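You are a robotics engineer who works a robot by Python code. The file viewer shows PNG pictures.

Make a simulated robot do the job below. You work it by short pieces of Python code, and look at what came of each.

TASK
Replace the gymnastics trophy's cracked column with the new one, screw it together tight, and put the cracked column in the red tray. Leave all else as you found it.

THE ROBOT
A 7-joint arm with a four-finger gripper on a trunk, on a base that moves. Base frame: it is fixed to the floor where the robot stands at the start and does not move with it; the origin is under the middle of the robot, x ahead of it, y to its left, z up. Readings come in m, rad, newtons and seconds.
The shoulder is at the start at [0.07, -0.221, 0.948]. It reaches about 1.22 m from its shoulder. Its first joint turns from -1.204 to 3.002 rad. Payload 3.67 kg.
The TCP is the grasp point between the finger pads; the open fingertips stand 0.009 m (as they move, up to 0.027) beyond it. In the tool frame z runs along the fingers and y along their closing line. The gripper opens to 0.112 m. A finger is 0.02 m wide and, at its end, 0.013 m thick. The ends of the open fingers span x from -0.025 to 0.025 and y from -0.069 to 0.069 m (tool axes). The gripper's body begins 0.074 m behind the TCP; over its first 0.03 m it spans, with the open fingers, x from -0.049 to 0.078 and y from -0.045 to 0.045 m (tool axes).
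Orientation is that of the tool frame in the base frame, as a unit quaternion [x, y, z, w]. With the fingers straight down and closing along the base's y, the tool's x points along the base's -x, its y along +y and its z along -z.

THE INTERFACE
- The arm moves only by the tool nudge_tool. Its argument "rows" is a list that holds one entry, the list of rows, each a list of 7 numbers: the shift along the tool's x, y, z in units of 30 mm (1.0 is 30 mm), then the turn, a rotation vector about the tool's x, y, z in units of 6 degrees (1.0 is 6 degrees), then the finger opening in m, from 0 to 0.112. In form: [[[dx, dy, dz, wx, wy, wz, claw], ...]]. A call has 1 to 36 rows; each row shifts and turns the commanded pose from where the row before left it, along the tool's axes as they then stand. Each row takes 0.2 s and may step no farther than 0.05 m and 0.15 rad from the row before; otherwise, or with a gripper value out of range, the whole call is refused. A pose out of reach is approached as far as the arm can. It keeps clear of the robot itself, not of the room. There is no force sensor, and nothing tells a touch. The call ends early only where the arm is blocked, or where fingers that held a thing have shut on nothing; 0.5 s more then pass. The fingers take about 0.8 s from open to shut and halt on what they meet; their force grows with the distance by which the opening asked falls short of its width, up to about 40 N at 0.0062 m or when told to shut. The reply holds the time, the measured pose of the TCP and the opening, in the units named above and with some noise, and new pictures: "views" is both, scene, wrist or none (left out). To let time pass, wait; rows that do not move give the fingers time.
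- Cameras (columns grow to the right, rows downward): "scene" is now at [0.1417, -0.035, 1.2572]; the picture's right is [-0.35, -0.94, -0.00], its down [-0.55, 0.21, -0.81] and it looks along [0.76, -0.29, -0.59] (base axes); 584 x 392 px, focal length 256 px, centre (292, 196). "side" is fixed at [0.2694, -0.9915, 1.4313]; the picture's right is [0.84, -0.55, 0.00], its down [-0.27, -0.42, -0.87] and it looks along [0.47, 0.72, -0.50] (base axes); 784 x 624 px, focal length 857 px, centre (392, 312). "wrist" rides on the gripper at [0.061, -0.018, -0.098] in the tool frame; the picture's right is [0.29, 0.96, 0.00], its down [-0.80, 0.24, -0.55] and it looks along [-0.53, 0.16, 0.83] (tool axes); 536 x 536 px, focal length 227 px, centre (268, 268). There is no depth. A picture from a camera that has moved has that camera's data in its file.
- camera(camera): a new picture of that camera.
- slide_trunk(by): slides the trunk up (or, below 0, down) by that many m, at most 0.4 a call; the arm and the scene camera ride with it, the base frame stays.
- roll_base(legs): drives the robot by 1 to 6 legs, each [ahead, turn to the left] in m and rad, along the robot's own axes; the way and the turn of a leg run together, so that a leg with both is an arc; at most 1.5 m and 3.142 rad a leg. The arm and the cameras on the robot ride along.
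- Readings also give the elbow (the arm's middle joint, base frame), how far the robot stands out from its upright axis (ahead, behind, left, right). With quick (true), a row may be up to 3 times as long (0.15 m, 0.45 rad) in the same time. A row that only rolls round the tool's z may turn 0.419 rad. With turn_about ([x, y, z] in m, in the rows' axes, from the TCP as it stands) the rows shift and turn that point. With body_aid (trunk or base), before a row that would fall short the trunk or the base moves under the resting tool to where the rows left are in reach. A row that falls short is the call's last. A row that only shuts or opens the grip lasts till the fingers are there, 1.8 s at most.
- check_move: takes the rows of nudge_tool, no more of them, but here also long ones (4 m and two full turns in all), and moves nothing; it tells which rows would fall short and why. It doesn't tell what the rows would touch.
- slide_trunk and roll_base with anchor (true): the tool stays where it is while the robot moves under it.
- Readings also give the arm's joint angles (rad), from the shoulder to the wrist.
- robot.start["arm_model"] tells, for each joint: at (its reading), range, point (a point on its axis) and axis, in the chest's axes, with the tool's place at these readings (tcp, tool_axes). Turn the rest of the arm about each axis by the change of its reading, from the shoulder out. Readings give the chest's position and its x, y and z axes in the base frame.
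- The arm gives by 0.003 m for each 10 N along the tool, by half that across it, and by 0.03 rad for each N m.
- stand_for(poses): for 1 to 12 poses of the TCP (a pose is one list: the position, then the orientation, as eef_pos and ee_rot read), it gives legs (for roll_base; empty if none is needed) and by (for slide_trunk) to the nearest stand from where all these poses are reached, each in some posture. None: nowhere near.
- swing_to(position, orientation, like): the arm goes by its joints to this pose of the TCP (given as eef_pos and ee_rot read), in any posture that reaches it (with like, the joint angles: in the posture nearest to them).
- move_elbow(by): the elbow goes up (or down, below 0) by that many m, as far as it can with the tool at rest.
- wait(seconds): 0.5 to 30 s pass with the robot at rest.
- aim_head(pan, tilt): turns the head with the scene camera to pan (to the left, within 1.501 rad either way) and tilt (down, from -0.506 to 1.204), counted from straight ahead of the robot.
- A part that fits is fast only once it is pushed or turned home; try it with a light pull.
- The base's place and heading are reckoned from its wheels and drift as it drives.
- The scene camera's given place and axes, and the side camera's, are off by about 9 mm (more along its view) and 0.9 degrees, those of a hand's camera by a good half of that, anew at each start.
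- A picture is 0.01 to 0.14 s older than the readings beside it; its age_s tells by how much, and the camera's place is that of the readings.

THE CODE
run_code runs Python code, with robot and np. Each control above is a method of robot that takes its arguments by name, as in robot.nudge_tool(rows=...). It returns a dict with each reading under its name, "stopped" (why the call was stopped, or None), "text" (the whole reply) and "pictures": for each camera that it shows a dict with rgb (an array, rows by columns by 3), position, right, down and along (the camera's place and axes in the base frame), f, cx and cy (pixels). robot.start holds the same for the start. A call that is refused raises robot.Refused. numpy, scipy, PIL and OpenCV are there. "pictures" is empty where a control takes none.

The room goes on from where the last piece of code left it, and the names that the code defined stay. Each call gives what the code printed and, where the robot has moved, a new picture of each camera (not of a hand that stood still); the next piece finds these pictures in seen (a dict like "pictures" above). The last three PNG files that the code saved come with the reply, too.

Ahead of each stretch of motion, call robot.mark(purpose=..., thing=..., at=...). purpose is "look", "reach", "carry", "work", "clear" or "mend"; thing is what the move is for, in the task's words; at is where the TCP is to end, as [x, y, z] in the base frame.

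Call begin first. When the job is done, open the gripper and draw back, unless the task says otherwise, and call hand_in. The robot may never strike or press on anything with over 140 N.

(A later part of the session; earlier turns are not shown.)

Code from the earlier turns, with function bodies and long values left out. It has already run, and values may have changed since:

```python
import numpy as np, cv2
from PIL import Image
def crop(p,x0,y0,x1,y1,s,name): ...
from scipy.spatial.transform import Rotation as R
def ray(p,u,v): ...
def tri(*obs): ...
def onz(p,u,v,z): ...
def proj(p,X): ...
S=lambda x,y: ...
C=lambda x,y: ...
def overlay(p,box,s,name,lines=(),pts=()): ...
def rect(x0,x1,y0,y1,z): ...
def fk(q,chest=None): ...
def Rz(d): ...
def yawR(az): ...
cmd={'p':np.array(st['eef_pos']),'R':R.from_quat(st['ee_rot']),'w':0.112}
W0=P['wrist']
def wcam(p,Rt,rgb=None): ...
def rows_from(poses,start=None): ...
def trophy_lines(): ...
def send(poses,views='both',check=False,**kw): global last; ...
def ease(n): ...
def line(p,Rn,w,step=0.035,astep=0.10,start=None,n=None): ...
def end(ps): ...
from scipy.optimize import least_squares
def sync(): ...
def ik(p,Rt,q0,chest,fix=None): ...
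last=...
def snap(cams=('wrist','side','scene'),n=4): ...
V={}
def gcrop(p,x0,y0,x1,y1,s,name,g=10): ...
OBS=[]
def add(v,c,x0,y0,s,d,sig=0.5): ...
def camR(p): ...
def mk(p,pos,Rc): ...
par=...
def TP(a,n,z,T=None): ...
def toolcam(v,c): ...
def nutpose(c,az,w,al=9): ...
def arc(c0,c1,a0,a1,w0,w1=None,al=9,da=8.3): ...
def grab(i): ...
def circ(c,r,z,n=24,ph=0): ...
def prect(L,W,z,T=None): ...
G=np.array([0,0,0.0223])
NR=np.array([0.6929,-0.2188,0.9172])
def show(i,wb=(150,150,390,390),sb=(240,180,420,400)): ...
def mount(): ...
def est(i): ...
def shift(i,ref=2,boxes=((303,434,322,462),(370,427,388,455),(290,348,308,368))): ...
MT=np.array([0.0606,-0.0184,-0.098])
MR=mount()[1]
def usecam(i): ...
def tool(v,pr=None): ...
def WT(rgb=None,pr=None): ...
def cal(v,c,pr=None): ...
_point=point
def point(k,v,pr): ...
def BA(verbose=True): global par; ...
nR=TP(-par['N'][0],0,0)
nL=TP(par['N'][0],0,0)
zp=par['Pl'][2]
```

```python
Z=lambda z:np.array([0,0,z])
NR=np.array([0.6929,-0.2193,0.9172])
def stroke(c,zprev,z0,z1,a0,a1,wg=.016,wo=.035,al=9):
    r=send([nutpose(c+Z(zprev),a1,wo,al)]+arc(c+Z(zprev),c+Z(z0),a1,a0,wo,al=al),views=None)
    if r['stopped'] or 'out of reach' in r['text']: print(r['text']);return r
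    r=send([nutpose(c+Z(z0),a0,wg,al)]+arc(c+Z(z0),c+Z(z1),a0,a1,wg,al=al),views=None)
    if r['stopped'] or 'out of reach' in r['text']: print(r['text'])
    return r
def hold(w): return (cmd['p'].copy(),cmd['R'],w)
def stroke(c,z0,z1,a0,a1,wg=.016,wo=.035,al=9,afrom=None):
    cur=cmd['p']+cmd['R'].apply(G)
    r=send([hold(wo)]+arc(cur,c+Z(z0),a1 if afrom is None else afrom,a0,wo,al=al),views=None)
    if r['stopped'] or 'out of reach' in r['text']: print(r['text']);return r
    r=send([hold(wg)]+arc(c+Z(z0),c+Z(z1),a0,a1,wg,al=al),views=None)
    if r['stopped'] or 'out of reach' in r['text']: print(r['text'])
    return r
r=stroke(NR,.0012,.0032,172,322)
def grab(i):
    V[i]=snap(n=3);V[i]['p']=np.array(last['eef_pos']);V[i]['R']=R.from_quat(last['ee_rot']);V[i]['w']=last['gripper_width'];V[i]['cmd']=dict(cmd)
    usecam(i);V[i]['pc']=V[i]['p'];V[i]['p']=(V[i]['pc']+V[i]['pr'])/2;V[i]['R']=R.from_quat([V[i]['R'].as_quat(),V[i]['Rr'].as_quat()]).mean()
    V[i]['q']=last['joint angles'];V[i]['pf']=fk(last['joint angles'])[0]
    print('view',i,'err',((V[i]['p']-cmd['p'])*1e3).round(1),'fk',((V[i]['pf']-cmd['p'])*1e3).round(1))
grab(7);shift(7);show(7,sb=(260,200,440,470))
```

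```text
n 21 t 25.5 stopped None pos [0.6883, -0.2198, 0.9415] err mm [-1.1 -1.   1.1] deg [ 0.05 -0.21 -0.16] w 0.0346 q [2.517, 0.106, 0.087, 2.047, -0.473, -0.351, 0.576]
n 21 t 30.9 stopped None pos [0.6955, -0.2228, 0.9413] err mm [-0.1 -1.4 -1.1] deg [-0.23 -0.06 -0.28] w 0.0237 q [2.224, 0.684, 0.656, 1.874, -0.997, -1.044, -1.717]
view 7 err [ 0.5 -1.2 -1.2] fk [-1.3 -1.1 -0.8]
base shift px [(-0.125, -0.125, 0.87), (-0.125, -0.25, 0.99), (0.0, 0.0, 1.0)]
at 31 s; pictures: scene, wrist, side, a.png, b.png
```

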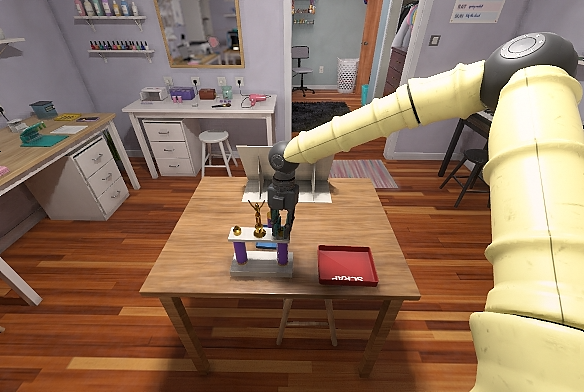

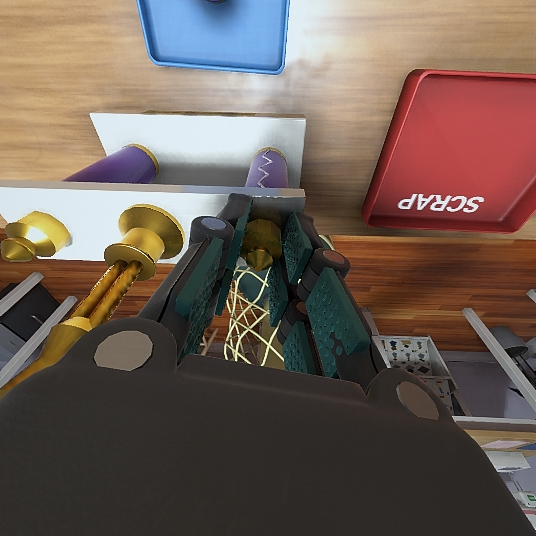

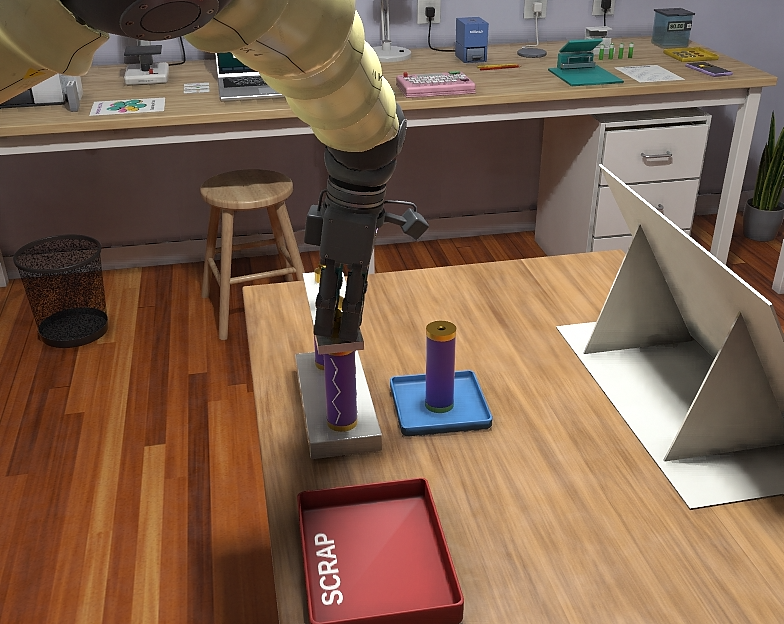

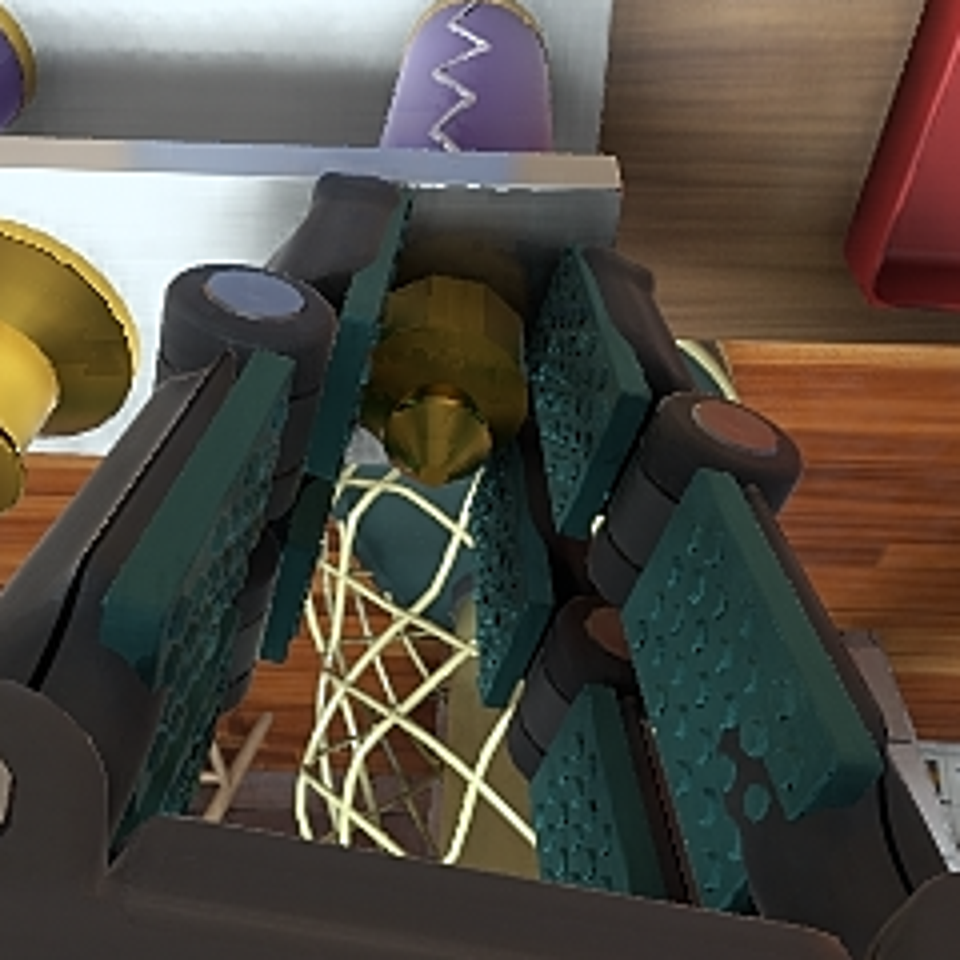

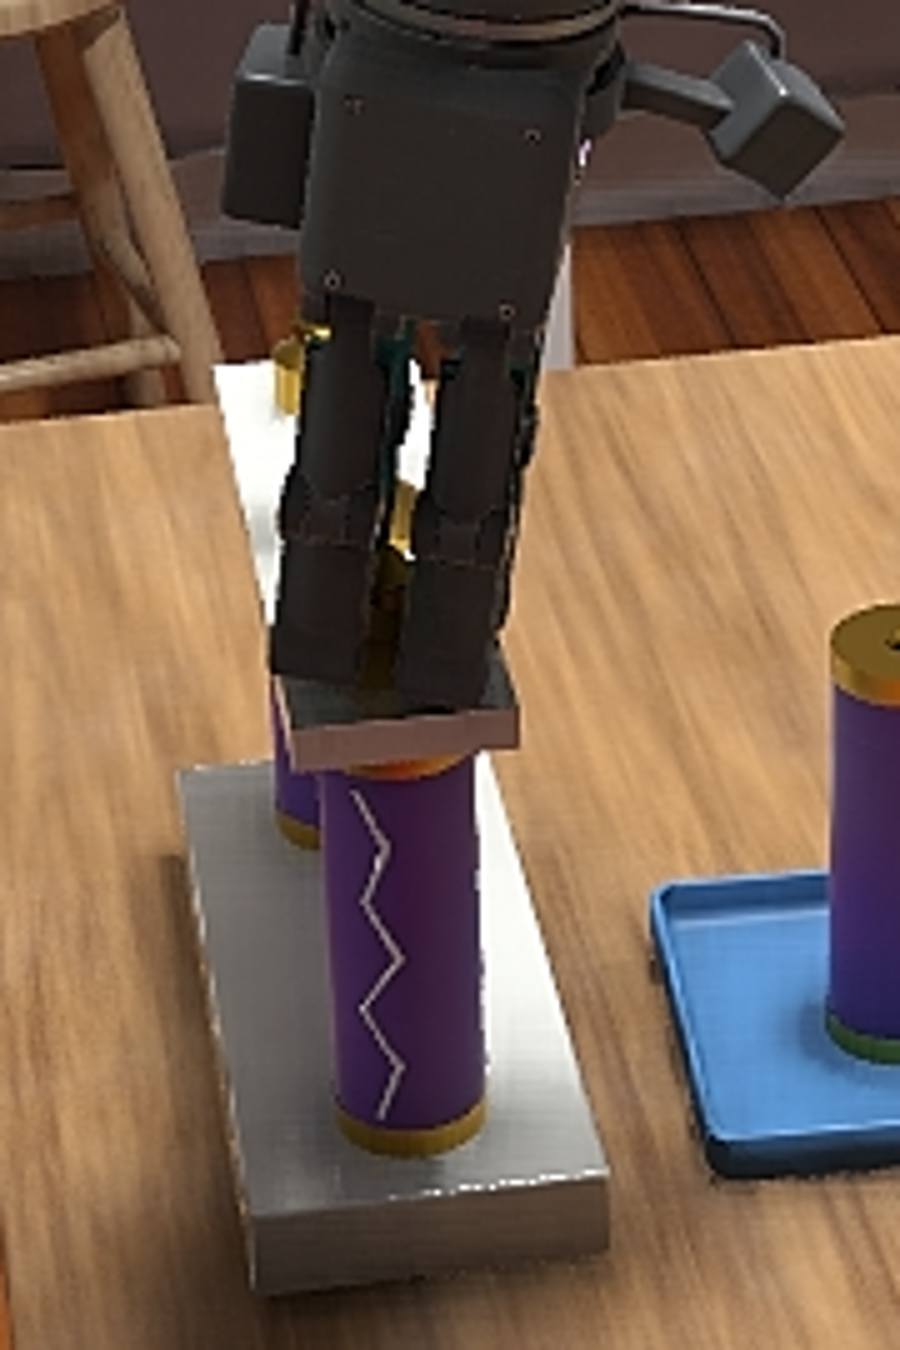

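```python
def tile(ids,c,box,s,name,gain=1):
    ims=[np.clip(np.array(Image.fromarray(V[i][c]['rgb']).crop(box).resize(((box[2]-box[0])*s,(box[3]-box[1])*s),Image.BICUBIC)).astype(float)*gain,0,255).astype(np.uint8) for i in ids]
    Image.fromarray(np.hstack(ims)).save(name)
tile([4,5,6,7],'wrist',(236,180,286,280),7,'a.png',1.8)
def tm(i,ref,c,box,m=6):
    x0,y0,x1,y1=box
    f=lambda v:cv2.resize(V[v][c]['rgb'].astype(np.float32)[y0-m:y1+m,x0-m:x1+m],None,fx=10,fy=10,interpolation=cv2.INTER_CUBIC)
    M=cv2.matchTemplate(f(i),f(ref)[10*m:-10*m,10*m:-10*m],cv2.TM_CCOEFF_NORMED);_,sc,_,l=cv2.minMaxLoc(M);return ((l[0]-10*m)/10,(l[1]-10*m)/10,round(sc,2))
print('body side',tm(7,6,'side',(305,210,430,262)),'nut wrist',tm(7,6,'wrist',(246,244,274,272)),'ped',tm(7,6,'wrist',(100,180,185,280)))
```

```text
body side (0.0, 0.1, 0.99) nut wrist (-0.2, 0.1, 0.85) ped (-0.1, -0.2, 0.99)
at 31 s; pictures: a.png
```

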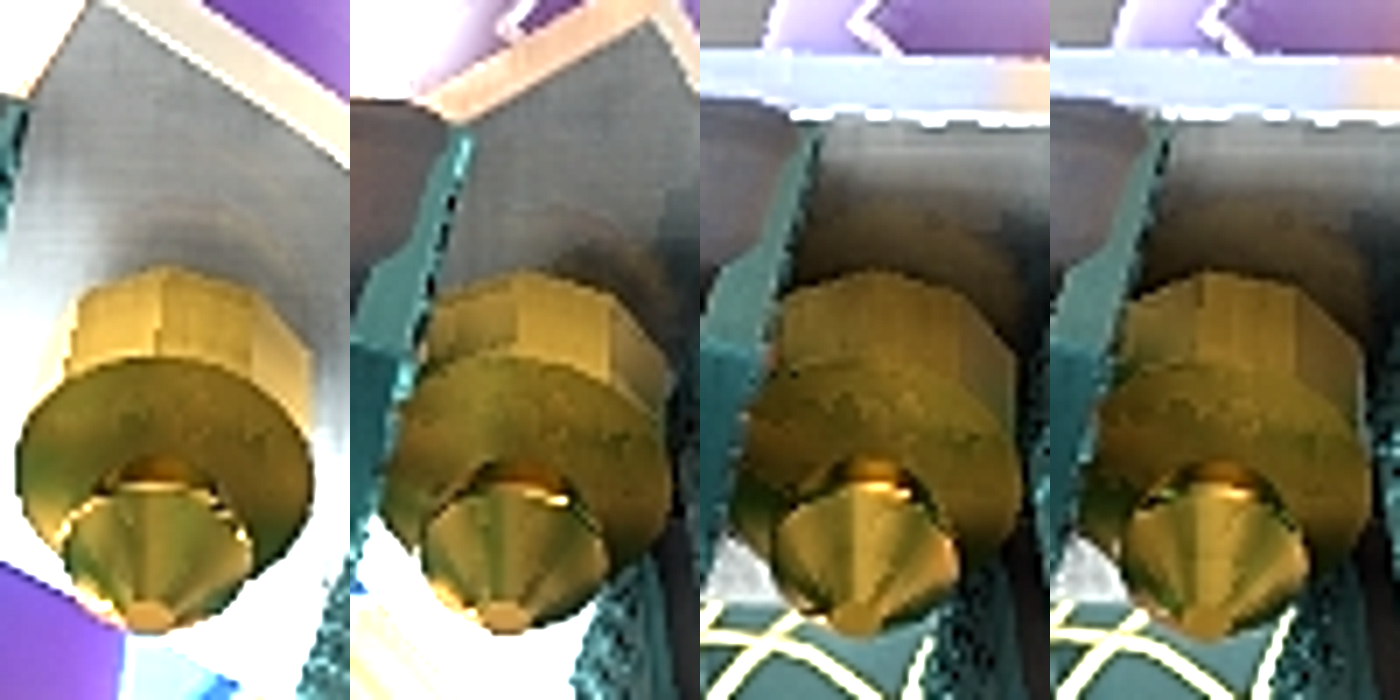

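```python
def stroke(c,z0,z1,a0,a1,wg=.016,wo=.035,al=9,afrom=None,pull=0):
    cur=cmd['p']+cmd['R'].apply(G)
    r=send([hold(wo)]+arc(cur,c+Z(z0),a1 if afrom is None else afrom,a0,wo,al=al),views=None)
    if r['stopped'] or 'out of reach' in r['text']: print(r['text']);return r
    ps=arc(c+Z(z0),c+Z(z1),a0,a1,wg,al=al)
    for k in range(3): p_,R_,w_=ps[-3+k];ps[-3+k]=(p_+Z(pull*(k+1)/3),R_,w_)
    r=send([hold(wg)]+ps,views=None)
    if r['stopped'] or 'out of reach' in r['text']: print(r['text'])
    return r
r=stroke(NR,.0012,.002,172,322,pull=.003)
grab(8);shift(8);show(8,sb=(260,200,440,470))
print('body side',tm(8,6,'side',(305,210,430,262)),'nut wrist',tm(8,6,'wrist',(246,244,274,272)),'ped',tm(8,6,'wrist',(100,180,185,280)))
```

```text
n 21 t 35.7 stopped None pos [0.6888, -0.2208, 0.9402] err mm [-0.6 -2.  -0.2] deg [-0.04  0.14 -0.18] w 0.0349 q [2.513, 0.124, 0.099, 2.044, -0.524, -0.368, 0.62]
n 21 t 40.6 stopped None pos [0.6949, -0.2218, 0.9417] err mm [-0.7 -0.4 -2.5] deg [-0.02 -0.13 -0.4 ] w 0.0243 q [2.215, 0.693, 0.668, 1.874, -1.005, -1.049, -1.712]
view 8 err [ 0.3 -0.5 -3.1] fk [ 0.8 -0.7 -3.1]
base shift px [(-0.125, -0.25, 0.87), (0.0, -0.125, 0.99), (0.0, 0.0, 1.0)]
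body side (0.4, 0.3, 0.95) nut wrist (-0.4, 0.7, 0.76) ped (0.0, -0.1, 0.99)
at 41 s; pictures: scene, wrist, side, a.png, b.png
```

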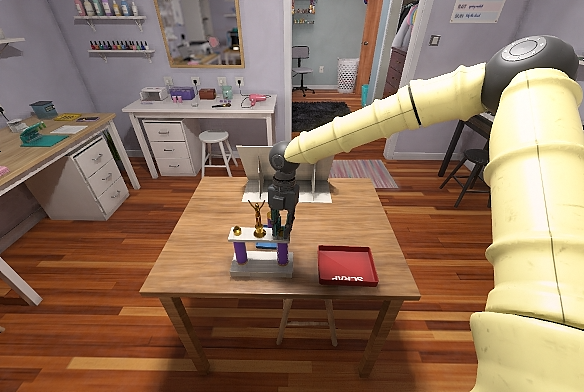

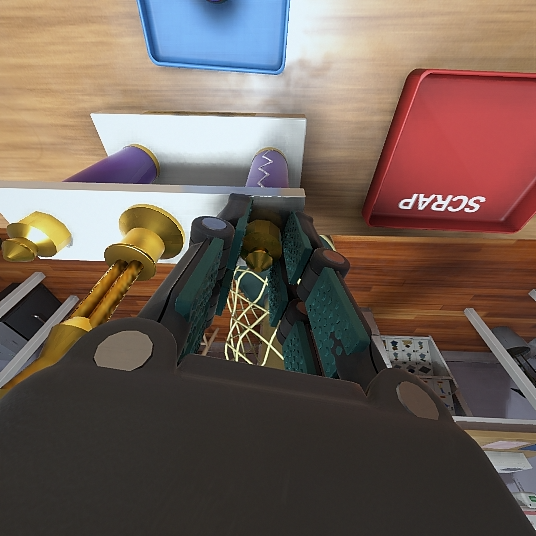

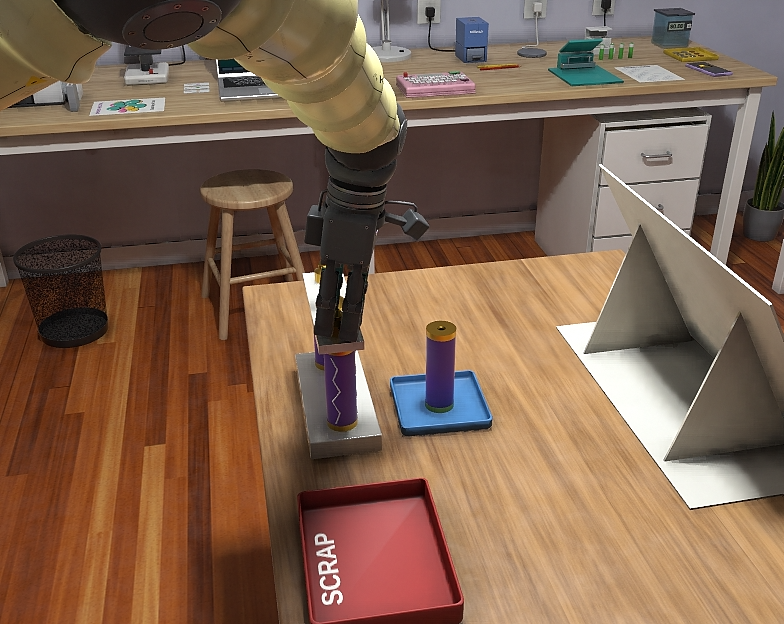

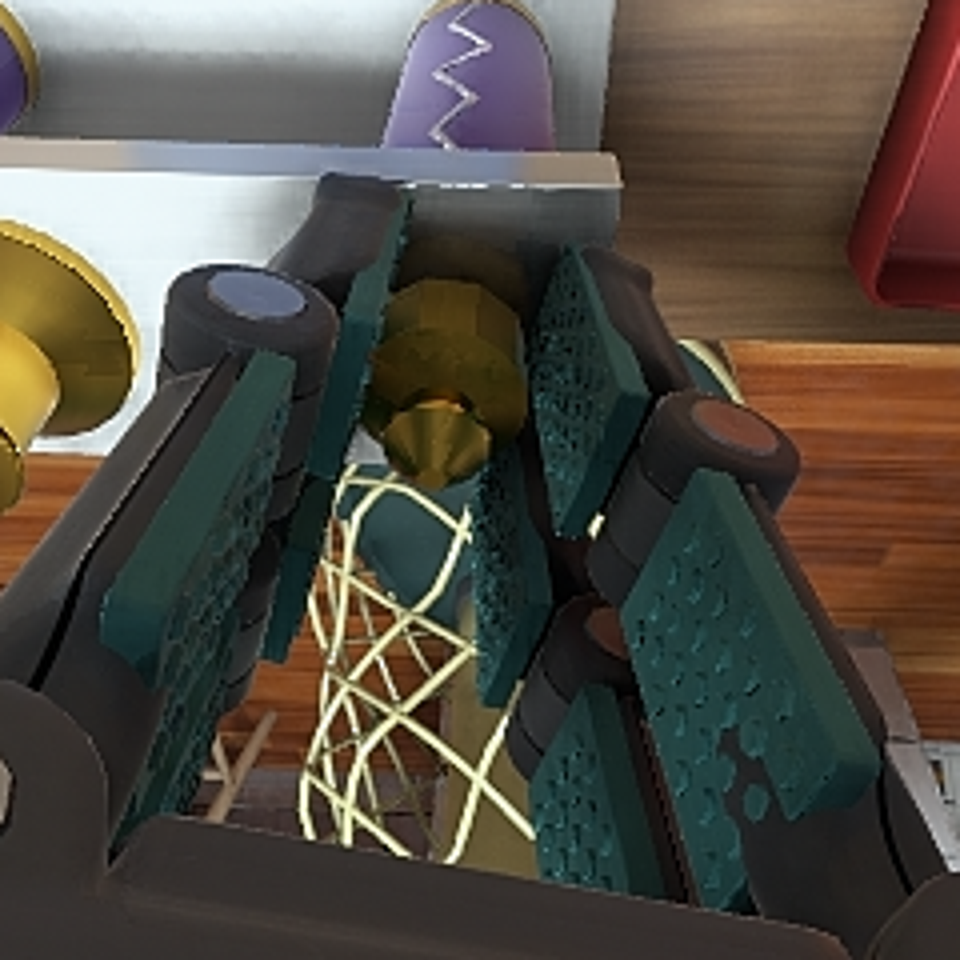

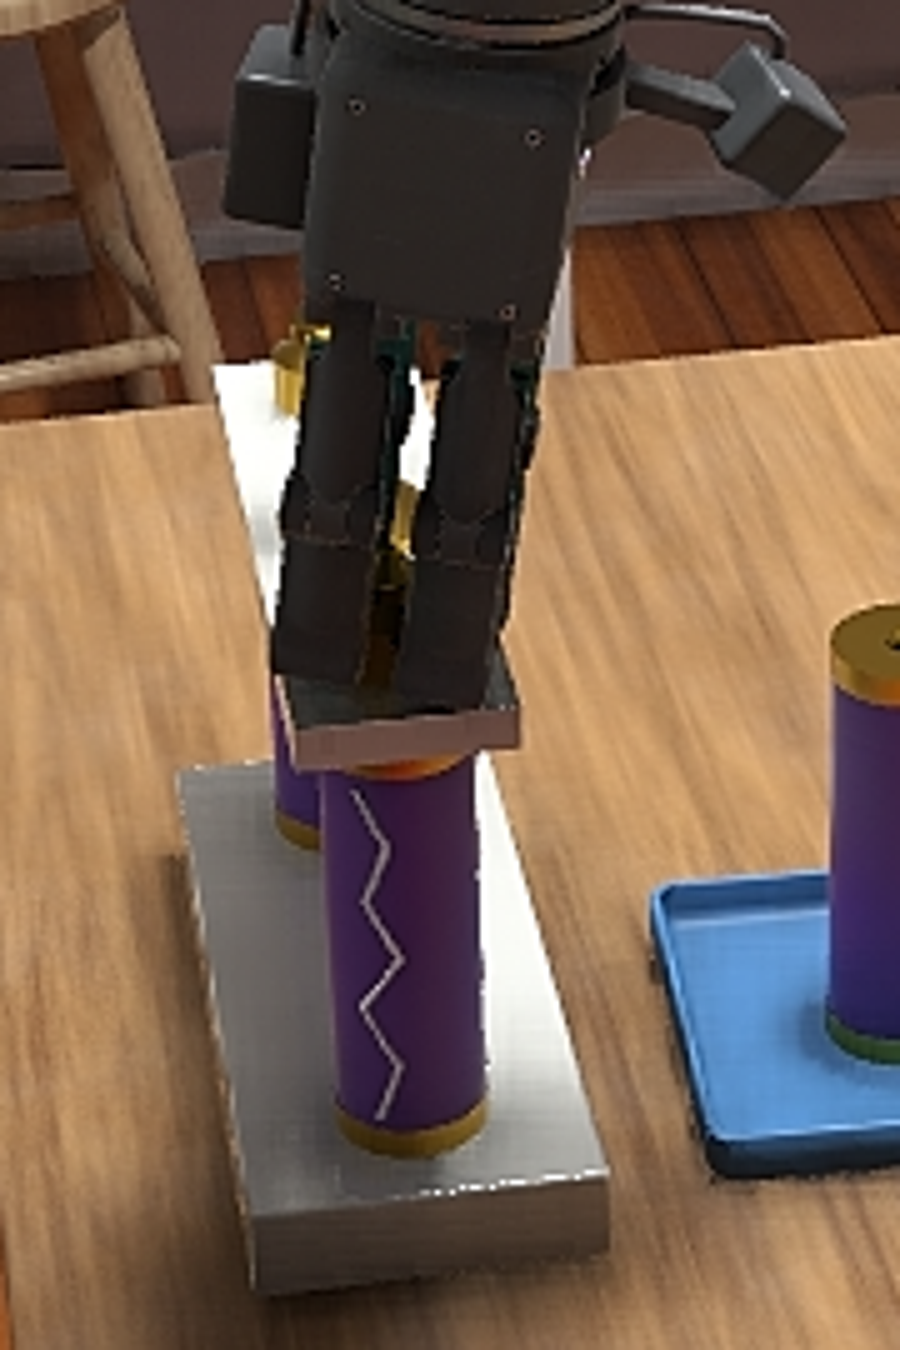

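```python
k=9;z0=.0016
for s in range(3):
    r=stroke(NR,z0,z0+.0006,172,322,pull=.003)
    grab(k);shift(k);print('body side',tm(k,6,'side',(305,210,430,262)),'nut wrist',tm(k,6,'wrist',(246,244,274,272)))
    ez=((V[k]['p']+V[k]['pf'])/2-cmd['p'])[2];k+=1;z0+=.0005
    if ez>-.0012 or r['stopped']: break
show(k-1,sb=(260,200,440,470))
```

```text
n 21 t 45.5 stopped None pos [0.6884, -0.2206, 0.9397] err mm [-1.  -1.8 -1.1] deg [ 0.19  0.01 -0.27] w 0.0355 q [2.513, 0.143, 0.11, 2.046, -0.567, -0.374, 0.654]
n 21 t 50.3 stopped None pos [0.6943, -0.2226, 0.9408] err mm [-1.3 -1.2 -3.6] deg [-0.01 -0.14 -0.18] w 0.024 q [2.208, 0.7, 0.682, 1.874, -1.018, -1.059, -1.709]
view 9 err [-0.9 -1.7 -3.4] fk [-0.1 -0.5 -2. ]
base shift px [(-0.125, -0.25, 0.88), (0.0, -0.125, 0.99), (0.0, 0.125, 1.0)]
body side (0.3, 0.2, 0.96) nut wrist (-0.7, 1.3, 0.64)
n 21 t 55.1 stopped None pos [0.6869, -0.2217, 0.94] err mm [-2.5 -2.9 -1.3] deg [ 0.21  0.36 -0.15] w 0.0356 q [2.508, 0.161, 0.124, 2.046, -0.616, -0.387, 0.696]
n 21 t 60.1 stopped None pos [0.6958, -0.224, 0.9416] err mm [ 0.2 -2.6 -3.3] deg [ 0.12  0.31 -0.53] w 0.0245 q [2.201, 0.709, 0.689, 1.871, -1.016, -1.068, -1.707]
view 10 err [ 0.5 -2.8 -3.8] fk [-0.8 -2.1 -3.3]
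base shift px [(-0.125, 0.0, 0.88), (0.0, 0.25, 0.99), (0.125, 0.375, 1.0)]
body side (1.8, 0.8, 0.9) nut wrist (-0.7, 3.0, 0.66)
n 21 t 64.9 stopped None pos [0.6874, -0.2231, 0.9396] err mm [-2.  -4.3 -2.2] deg [ 0.1   0.25 -0.4 ] w 0.0352 q [2.51, 0.171, 0.129, 2.047, -0.649, -0.393, 0.724]
n 21 t 70.1 stopped None pos [0.6939, -0.2241, 0.9411] err mm [-1.7 -2.7 -4.3] deg [-0.01 -0.13 -0.29] w 0.0241 q [2.192, 0.717, 0.707, 1.874, -1.035, -1.079, -1.698]
view 11 err [-1.1 -2.1 -4.3] fk [-0.3 -1.8 -3.2]
base shift px [(0.0, 0.375, 0.87), (0.0, 0.25, 0.99), (-0.5, 0.625, 1.0)]
body side (0.9, 0.8, 0.95) nut wrist (-0.8, 3.5, 0.65)
at 70 s; pictures: scene, wrist, side, a.png, b.png
```

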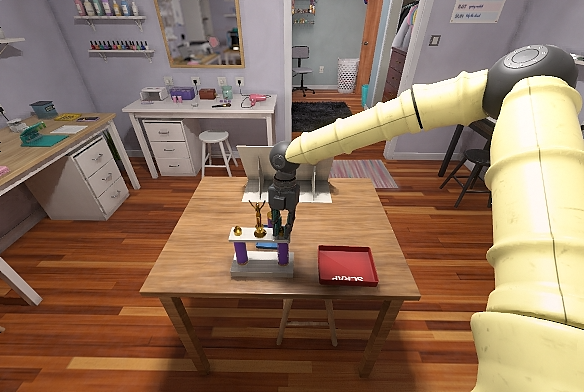

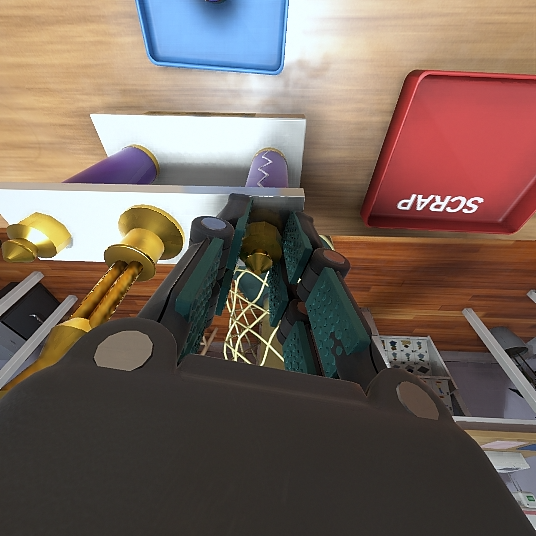

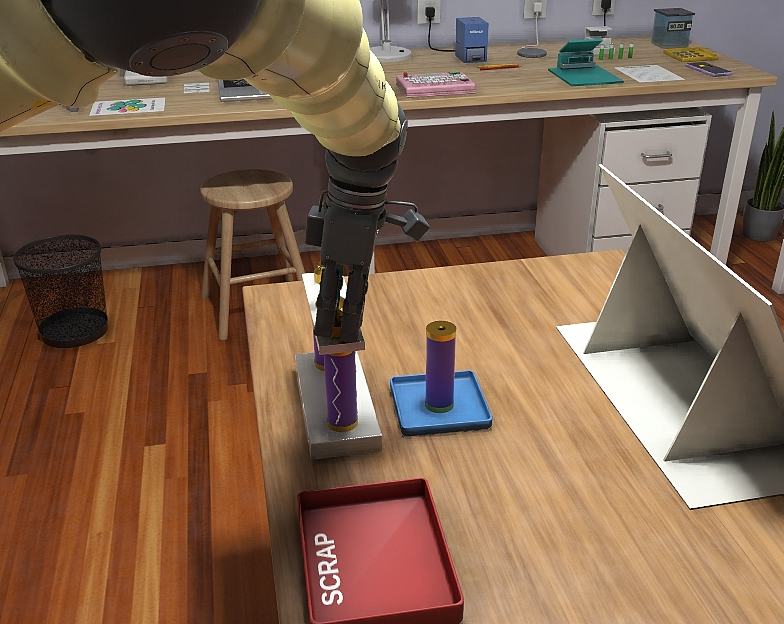

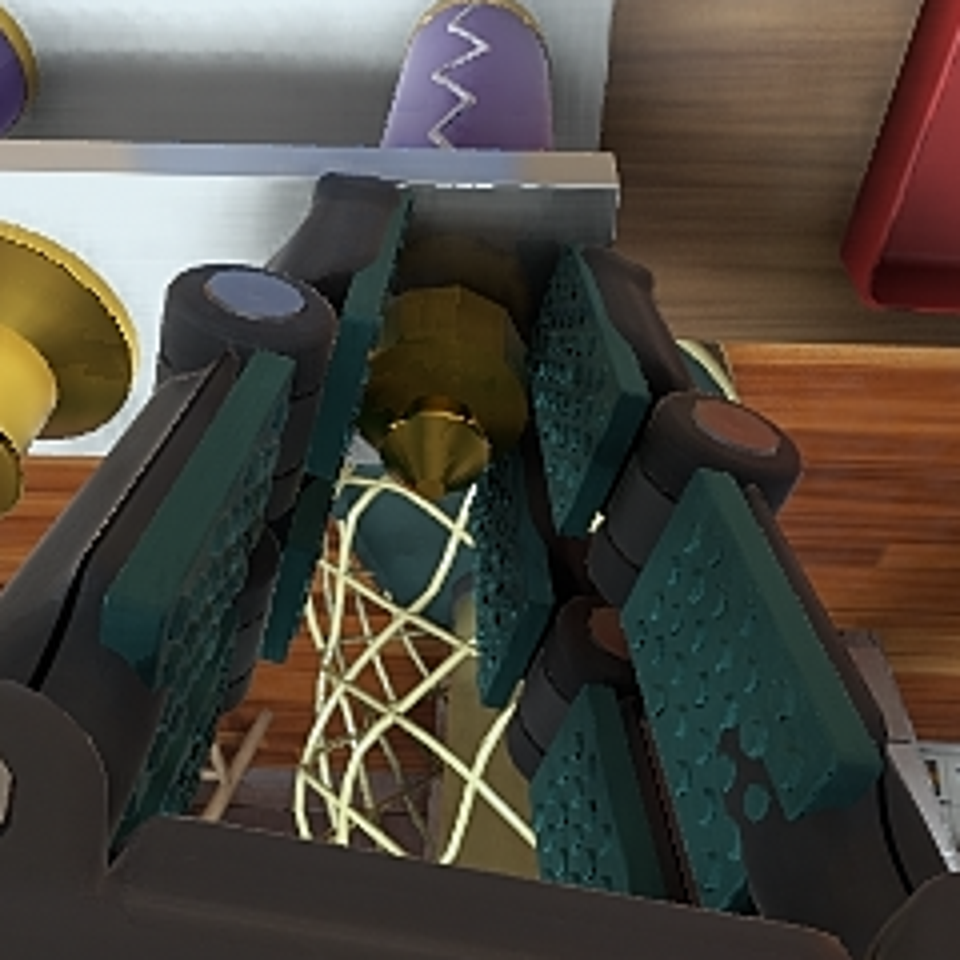

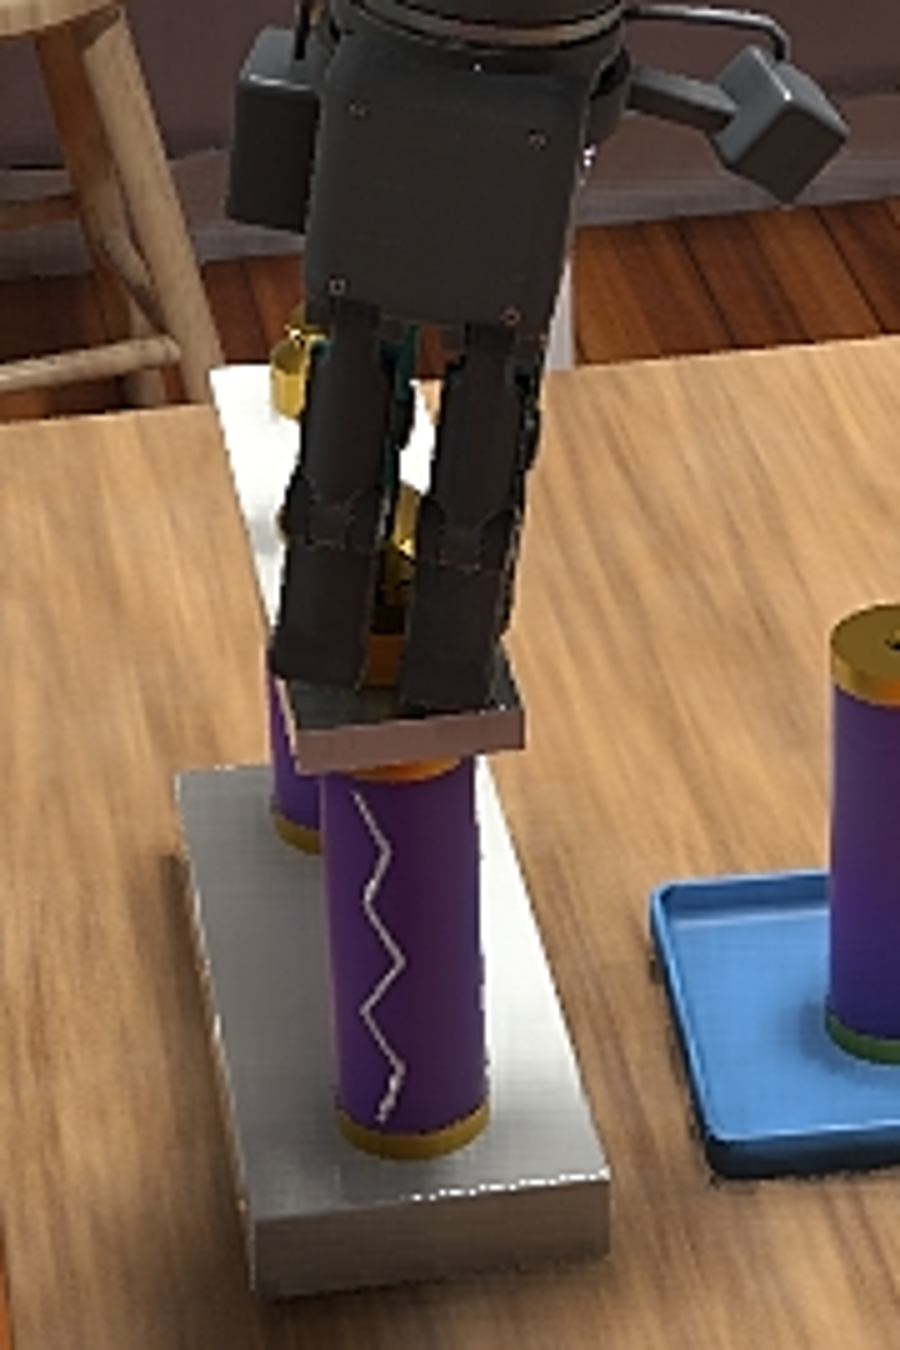

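```python
r=send([(cmd['p']+Z(.002*j),cmd['R'],.016) for j in(1,2)],views=None)
grab(12);shift(12);print('body side',tm(12,11,'side',(305,210,430,262)),'nut wrist',tm(12,11,'wrist',(246,244,274,272)),'ped',tm(12,11,'wrist',(100,180,185,280)))
show(12,sb=(260,200,440,470))
```

```text
n 2 t 70.6 stopped None pos [0.6938, -0.224, 0.9411] err mm [-1.8 -2.6 -8.3] deg [-0.01 -0.13 -0.29] w 0.0241 q [2.194, 0.717, 0.705, 1.876, -1.035, -1.077, -1.698]
view 12 err [-1.1 -2.  -8.3] fk [-0.3 -1.9 -7.3]
base shift px [(0.0, 0.5, 0.87), (0.125, 0.25, 0.99), (-0.5, 0.625, 1.0)]
body side (0.0, 0.0, 0.99) nut wrist (0.0, 0.0, 0.99) ped (0.0, -0.2, 0.99)
at 71 s; pictures: scene, wrist, side, a.png, b.png
```

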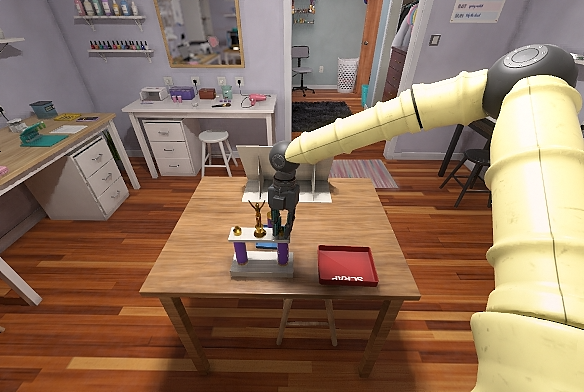

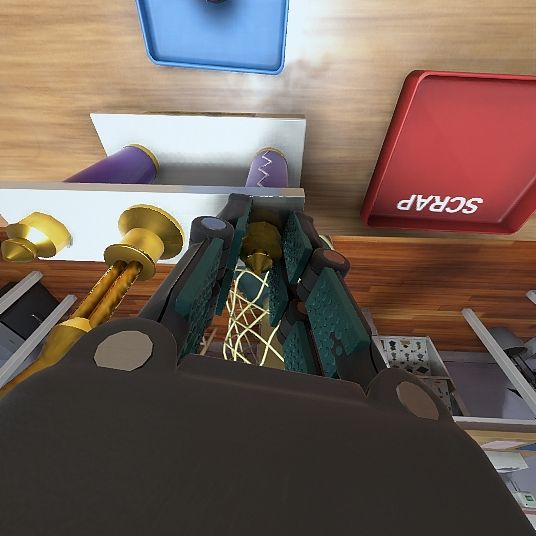

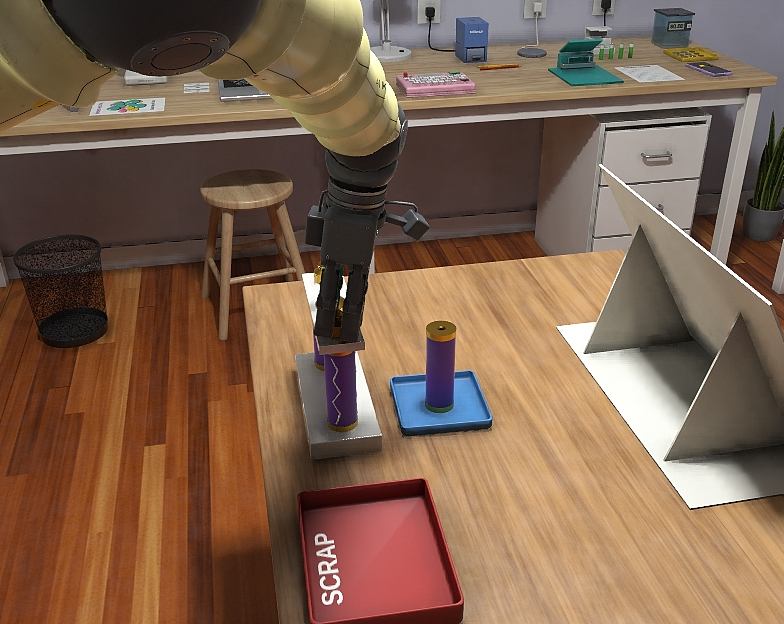

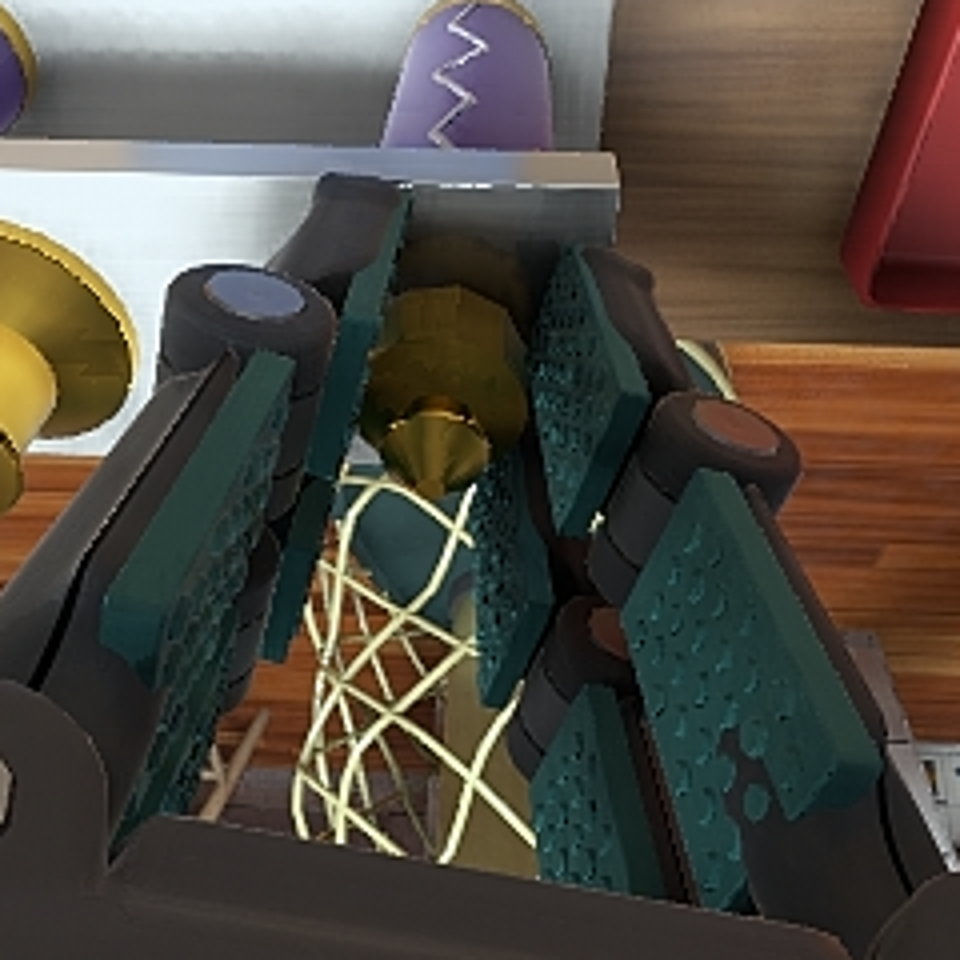

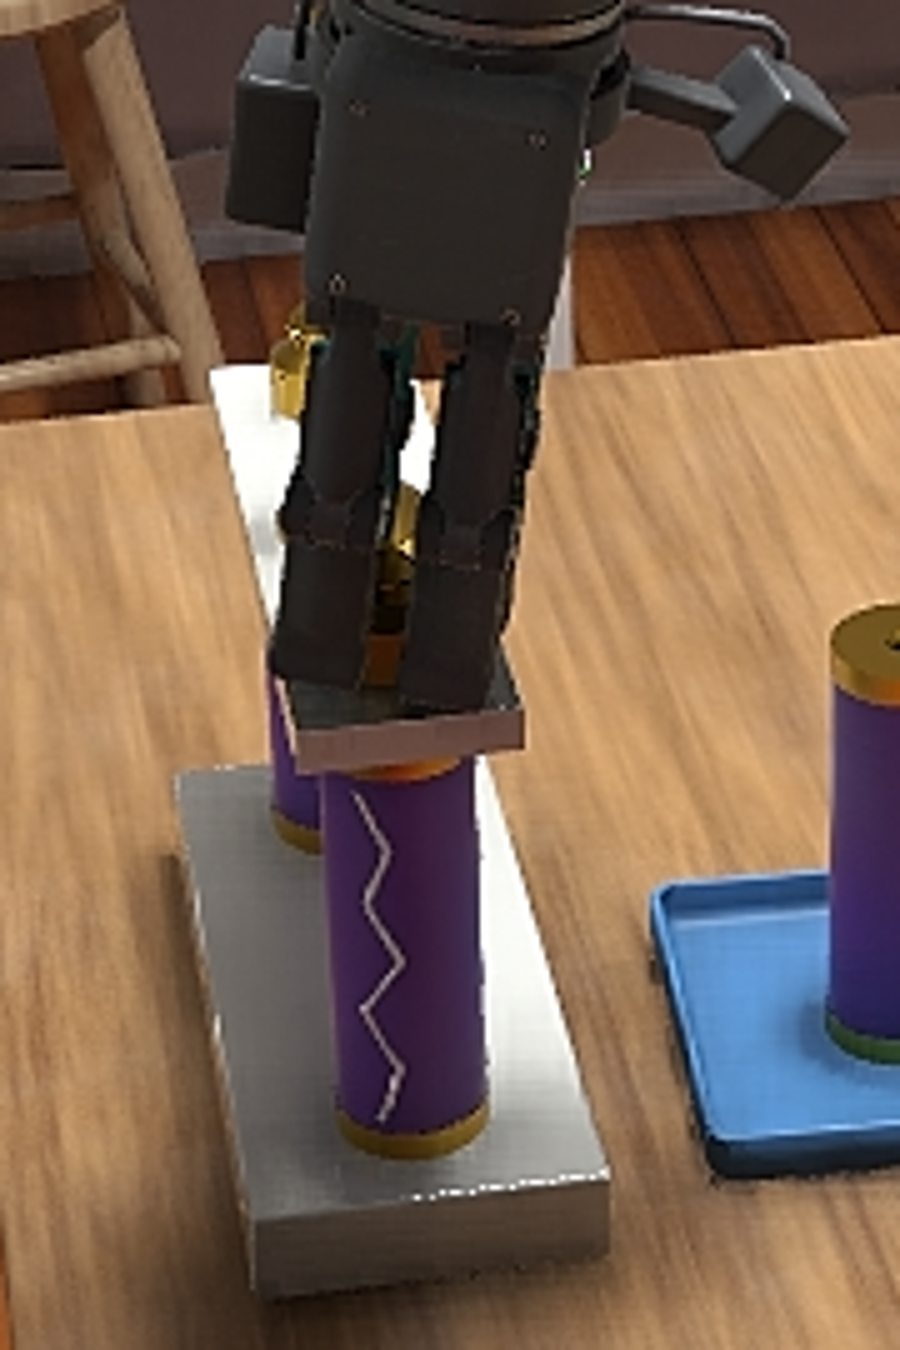

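```python
def actual():
    w=robot.camera(camera='wrist')['pictures']['wrist'];Rc=camR(w)*MR.inv();pc=w['position']-Rc.apply(MT)
    pf=fk(last['joint angles'])[0]
    return (np.array(last['eef_pos'])+pc+pf)/3,R.from_quat([Rc.as_quat(),R.from_quat(last['ee_rot']).as_quat()]).mean()
def sync(rot=True):
    p_,R_=actual();cmd['p']=p_
    if rot: cmd['R']=R_
def bad(r):
    b=bool(r['stopped']) or 'out of reach' in r['text']
    if b: print(r['text'])
    return b
def stroke(c,z0,z1,a0,a1,wg=.016,wo=.035,al=9,afrom=None,pull=0,spring=0):
    sync();cmd['p']=cmd['p']+Z(spring)
    cur=cmd['p']+cmd['R'].apply(G)
    r=send([hold(wo)]+arc(cur,c+Z(z0),a1 if afrom is None else afrom,a0,wo,al=al),views=None)
    if bad(r): return None
    sync();zs=cmd['p'][2]
    ps=arc(c+Z(z0),c+Z(z1),a0,a1,wg,al=al)
    for k in range(3): p_,R_,w_=ps[-3+k];ps[-3+k]=(p_+Z(pull*(k+1)/3),R_,w_)
    g=nutpose(c+Z(z0),a0,wg,al)
    r=send([(g[0],g[1],.031),g]+ps,views=None)
    if bad(r): return None
    e=actual()[0]-cmd['p'];print('   end err',(e*1e3).round(1));return e
NR=np.array([0.6930,-0.2203,0.9172])
e=stroke(NR,.004,.0046,172,322,pull=.0035,spring=.004)
grab(13);shift(13);print('body side',tm(13,6,'side',(305,210,430,262),9),'nut wrist',tm(13,6,'wrist',(246,244,274,272)))
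show(13,sb=(260,200,440,470))
```

```text
n 21 t 75.4 stopped None pos [0.6895, -0.2221, 0.9417] err mm [-0.  -2.3 -1.5] deg [-0.17  0.05 -0.06] w 0.0344 q [2.512, 0.183, 0.141, 2.046, -0.684, -0.405, 0.754]
n 22 t 80.3 stopped None pos [0.696, -0.2228, 0.9448] err mm [ 0.3 -0.4 -2.5] deg [-0.12  0.13  0.31] w 0.0236 q [2.185, 0.719, 0.719, 1.871, -1.038, -1.093, -1.702]
   end err [ 0.8 -1.1 -3.2]
view 13 err [ 1.3 -1.2 -3.3] fk [-0.2 -0.9 -3. ]
base shift px [(1.625, 0.5, 0.89), (1.875, -0.25, 0.99), (-0.5, 0.875, 1.0)]
body side (2.1, -1.4, 0.89) nut wrist (0.0, 0.0, 0.7)
at 80 s; pictures: scene, wrist, side, a.png, b.png
```

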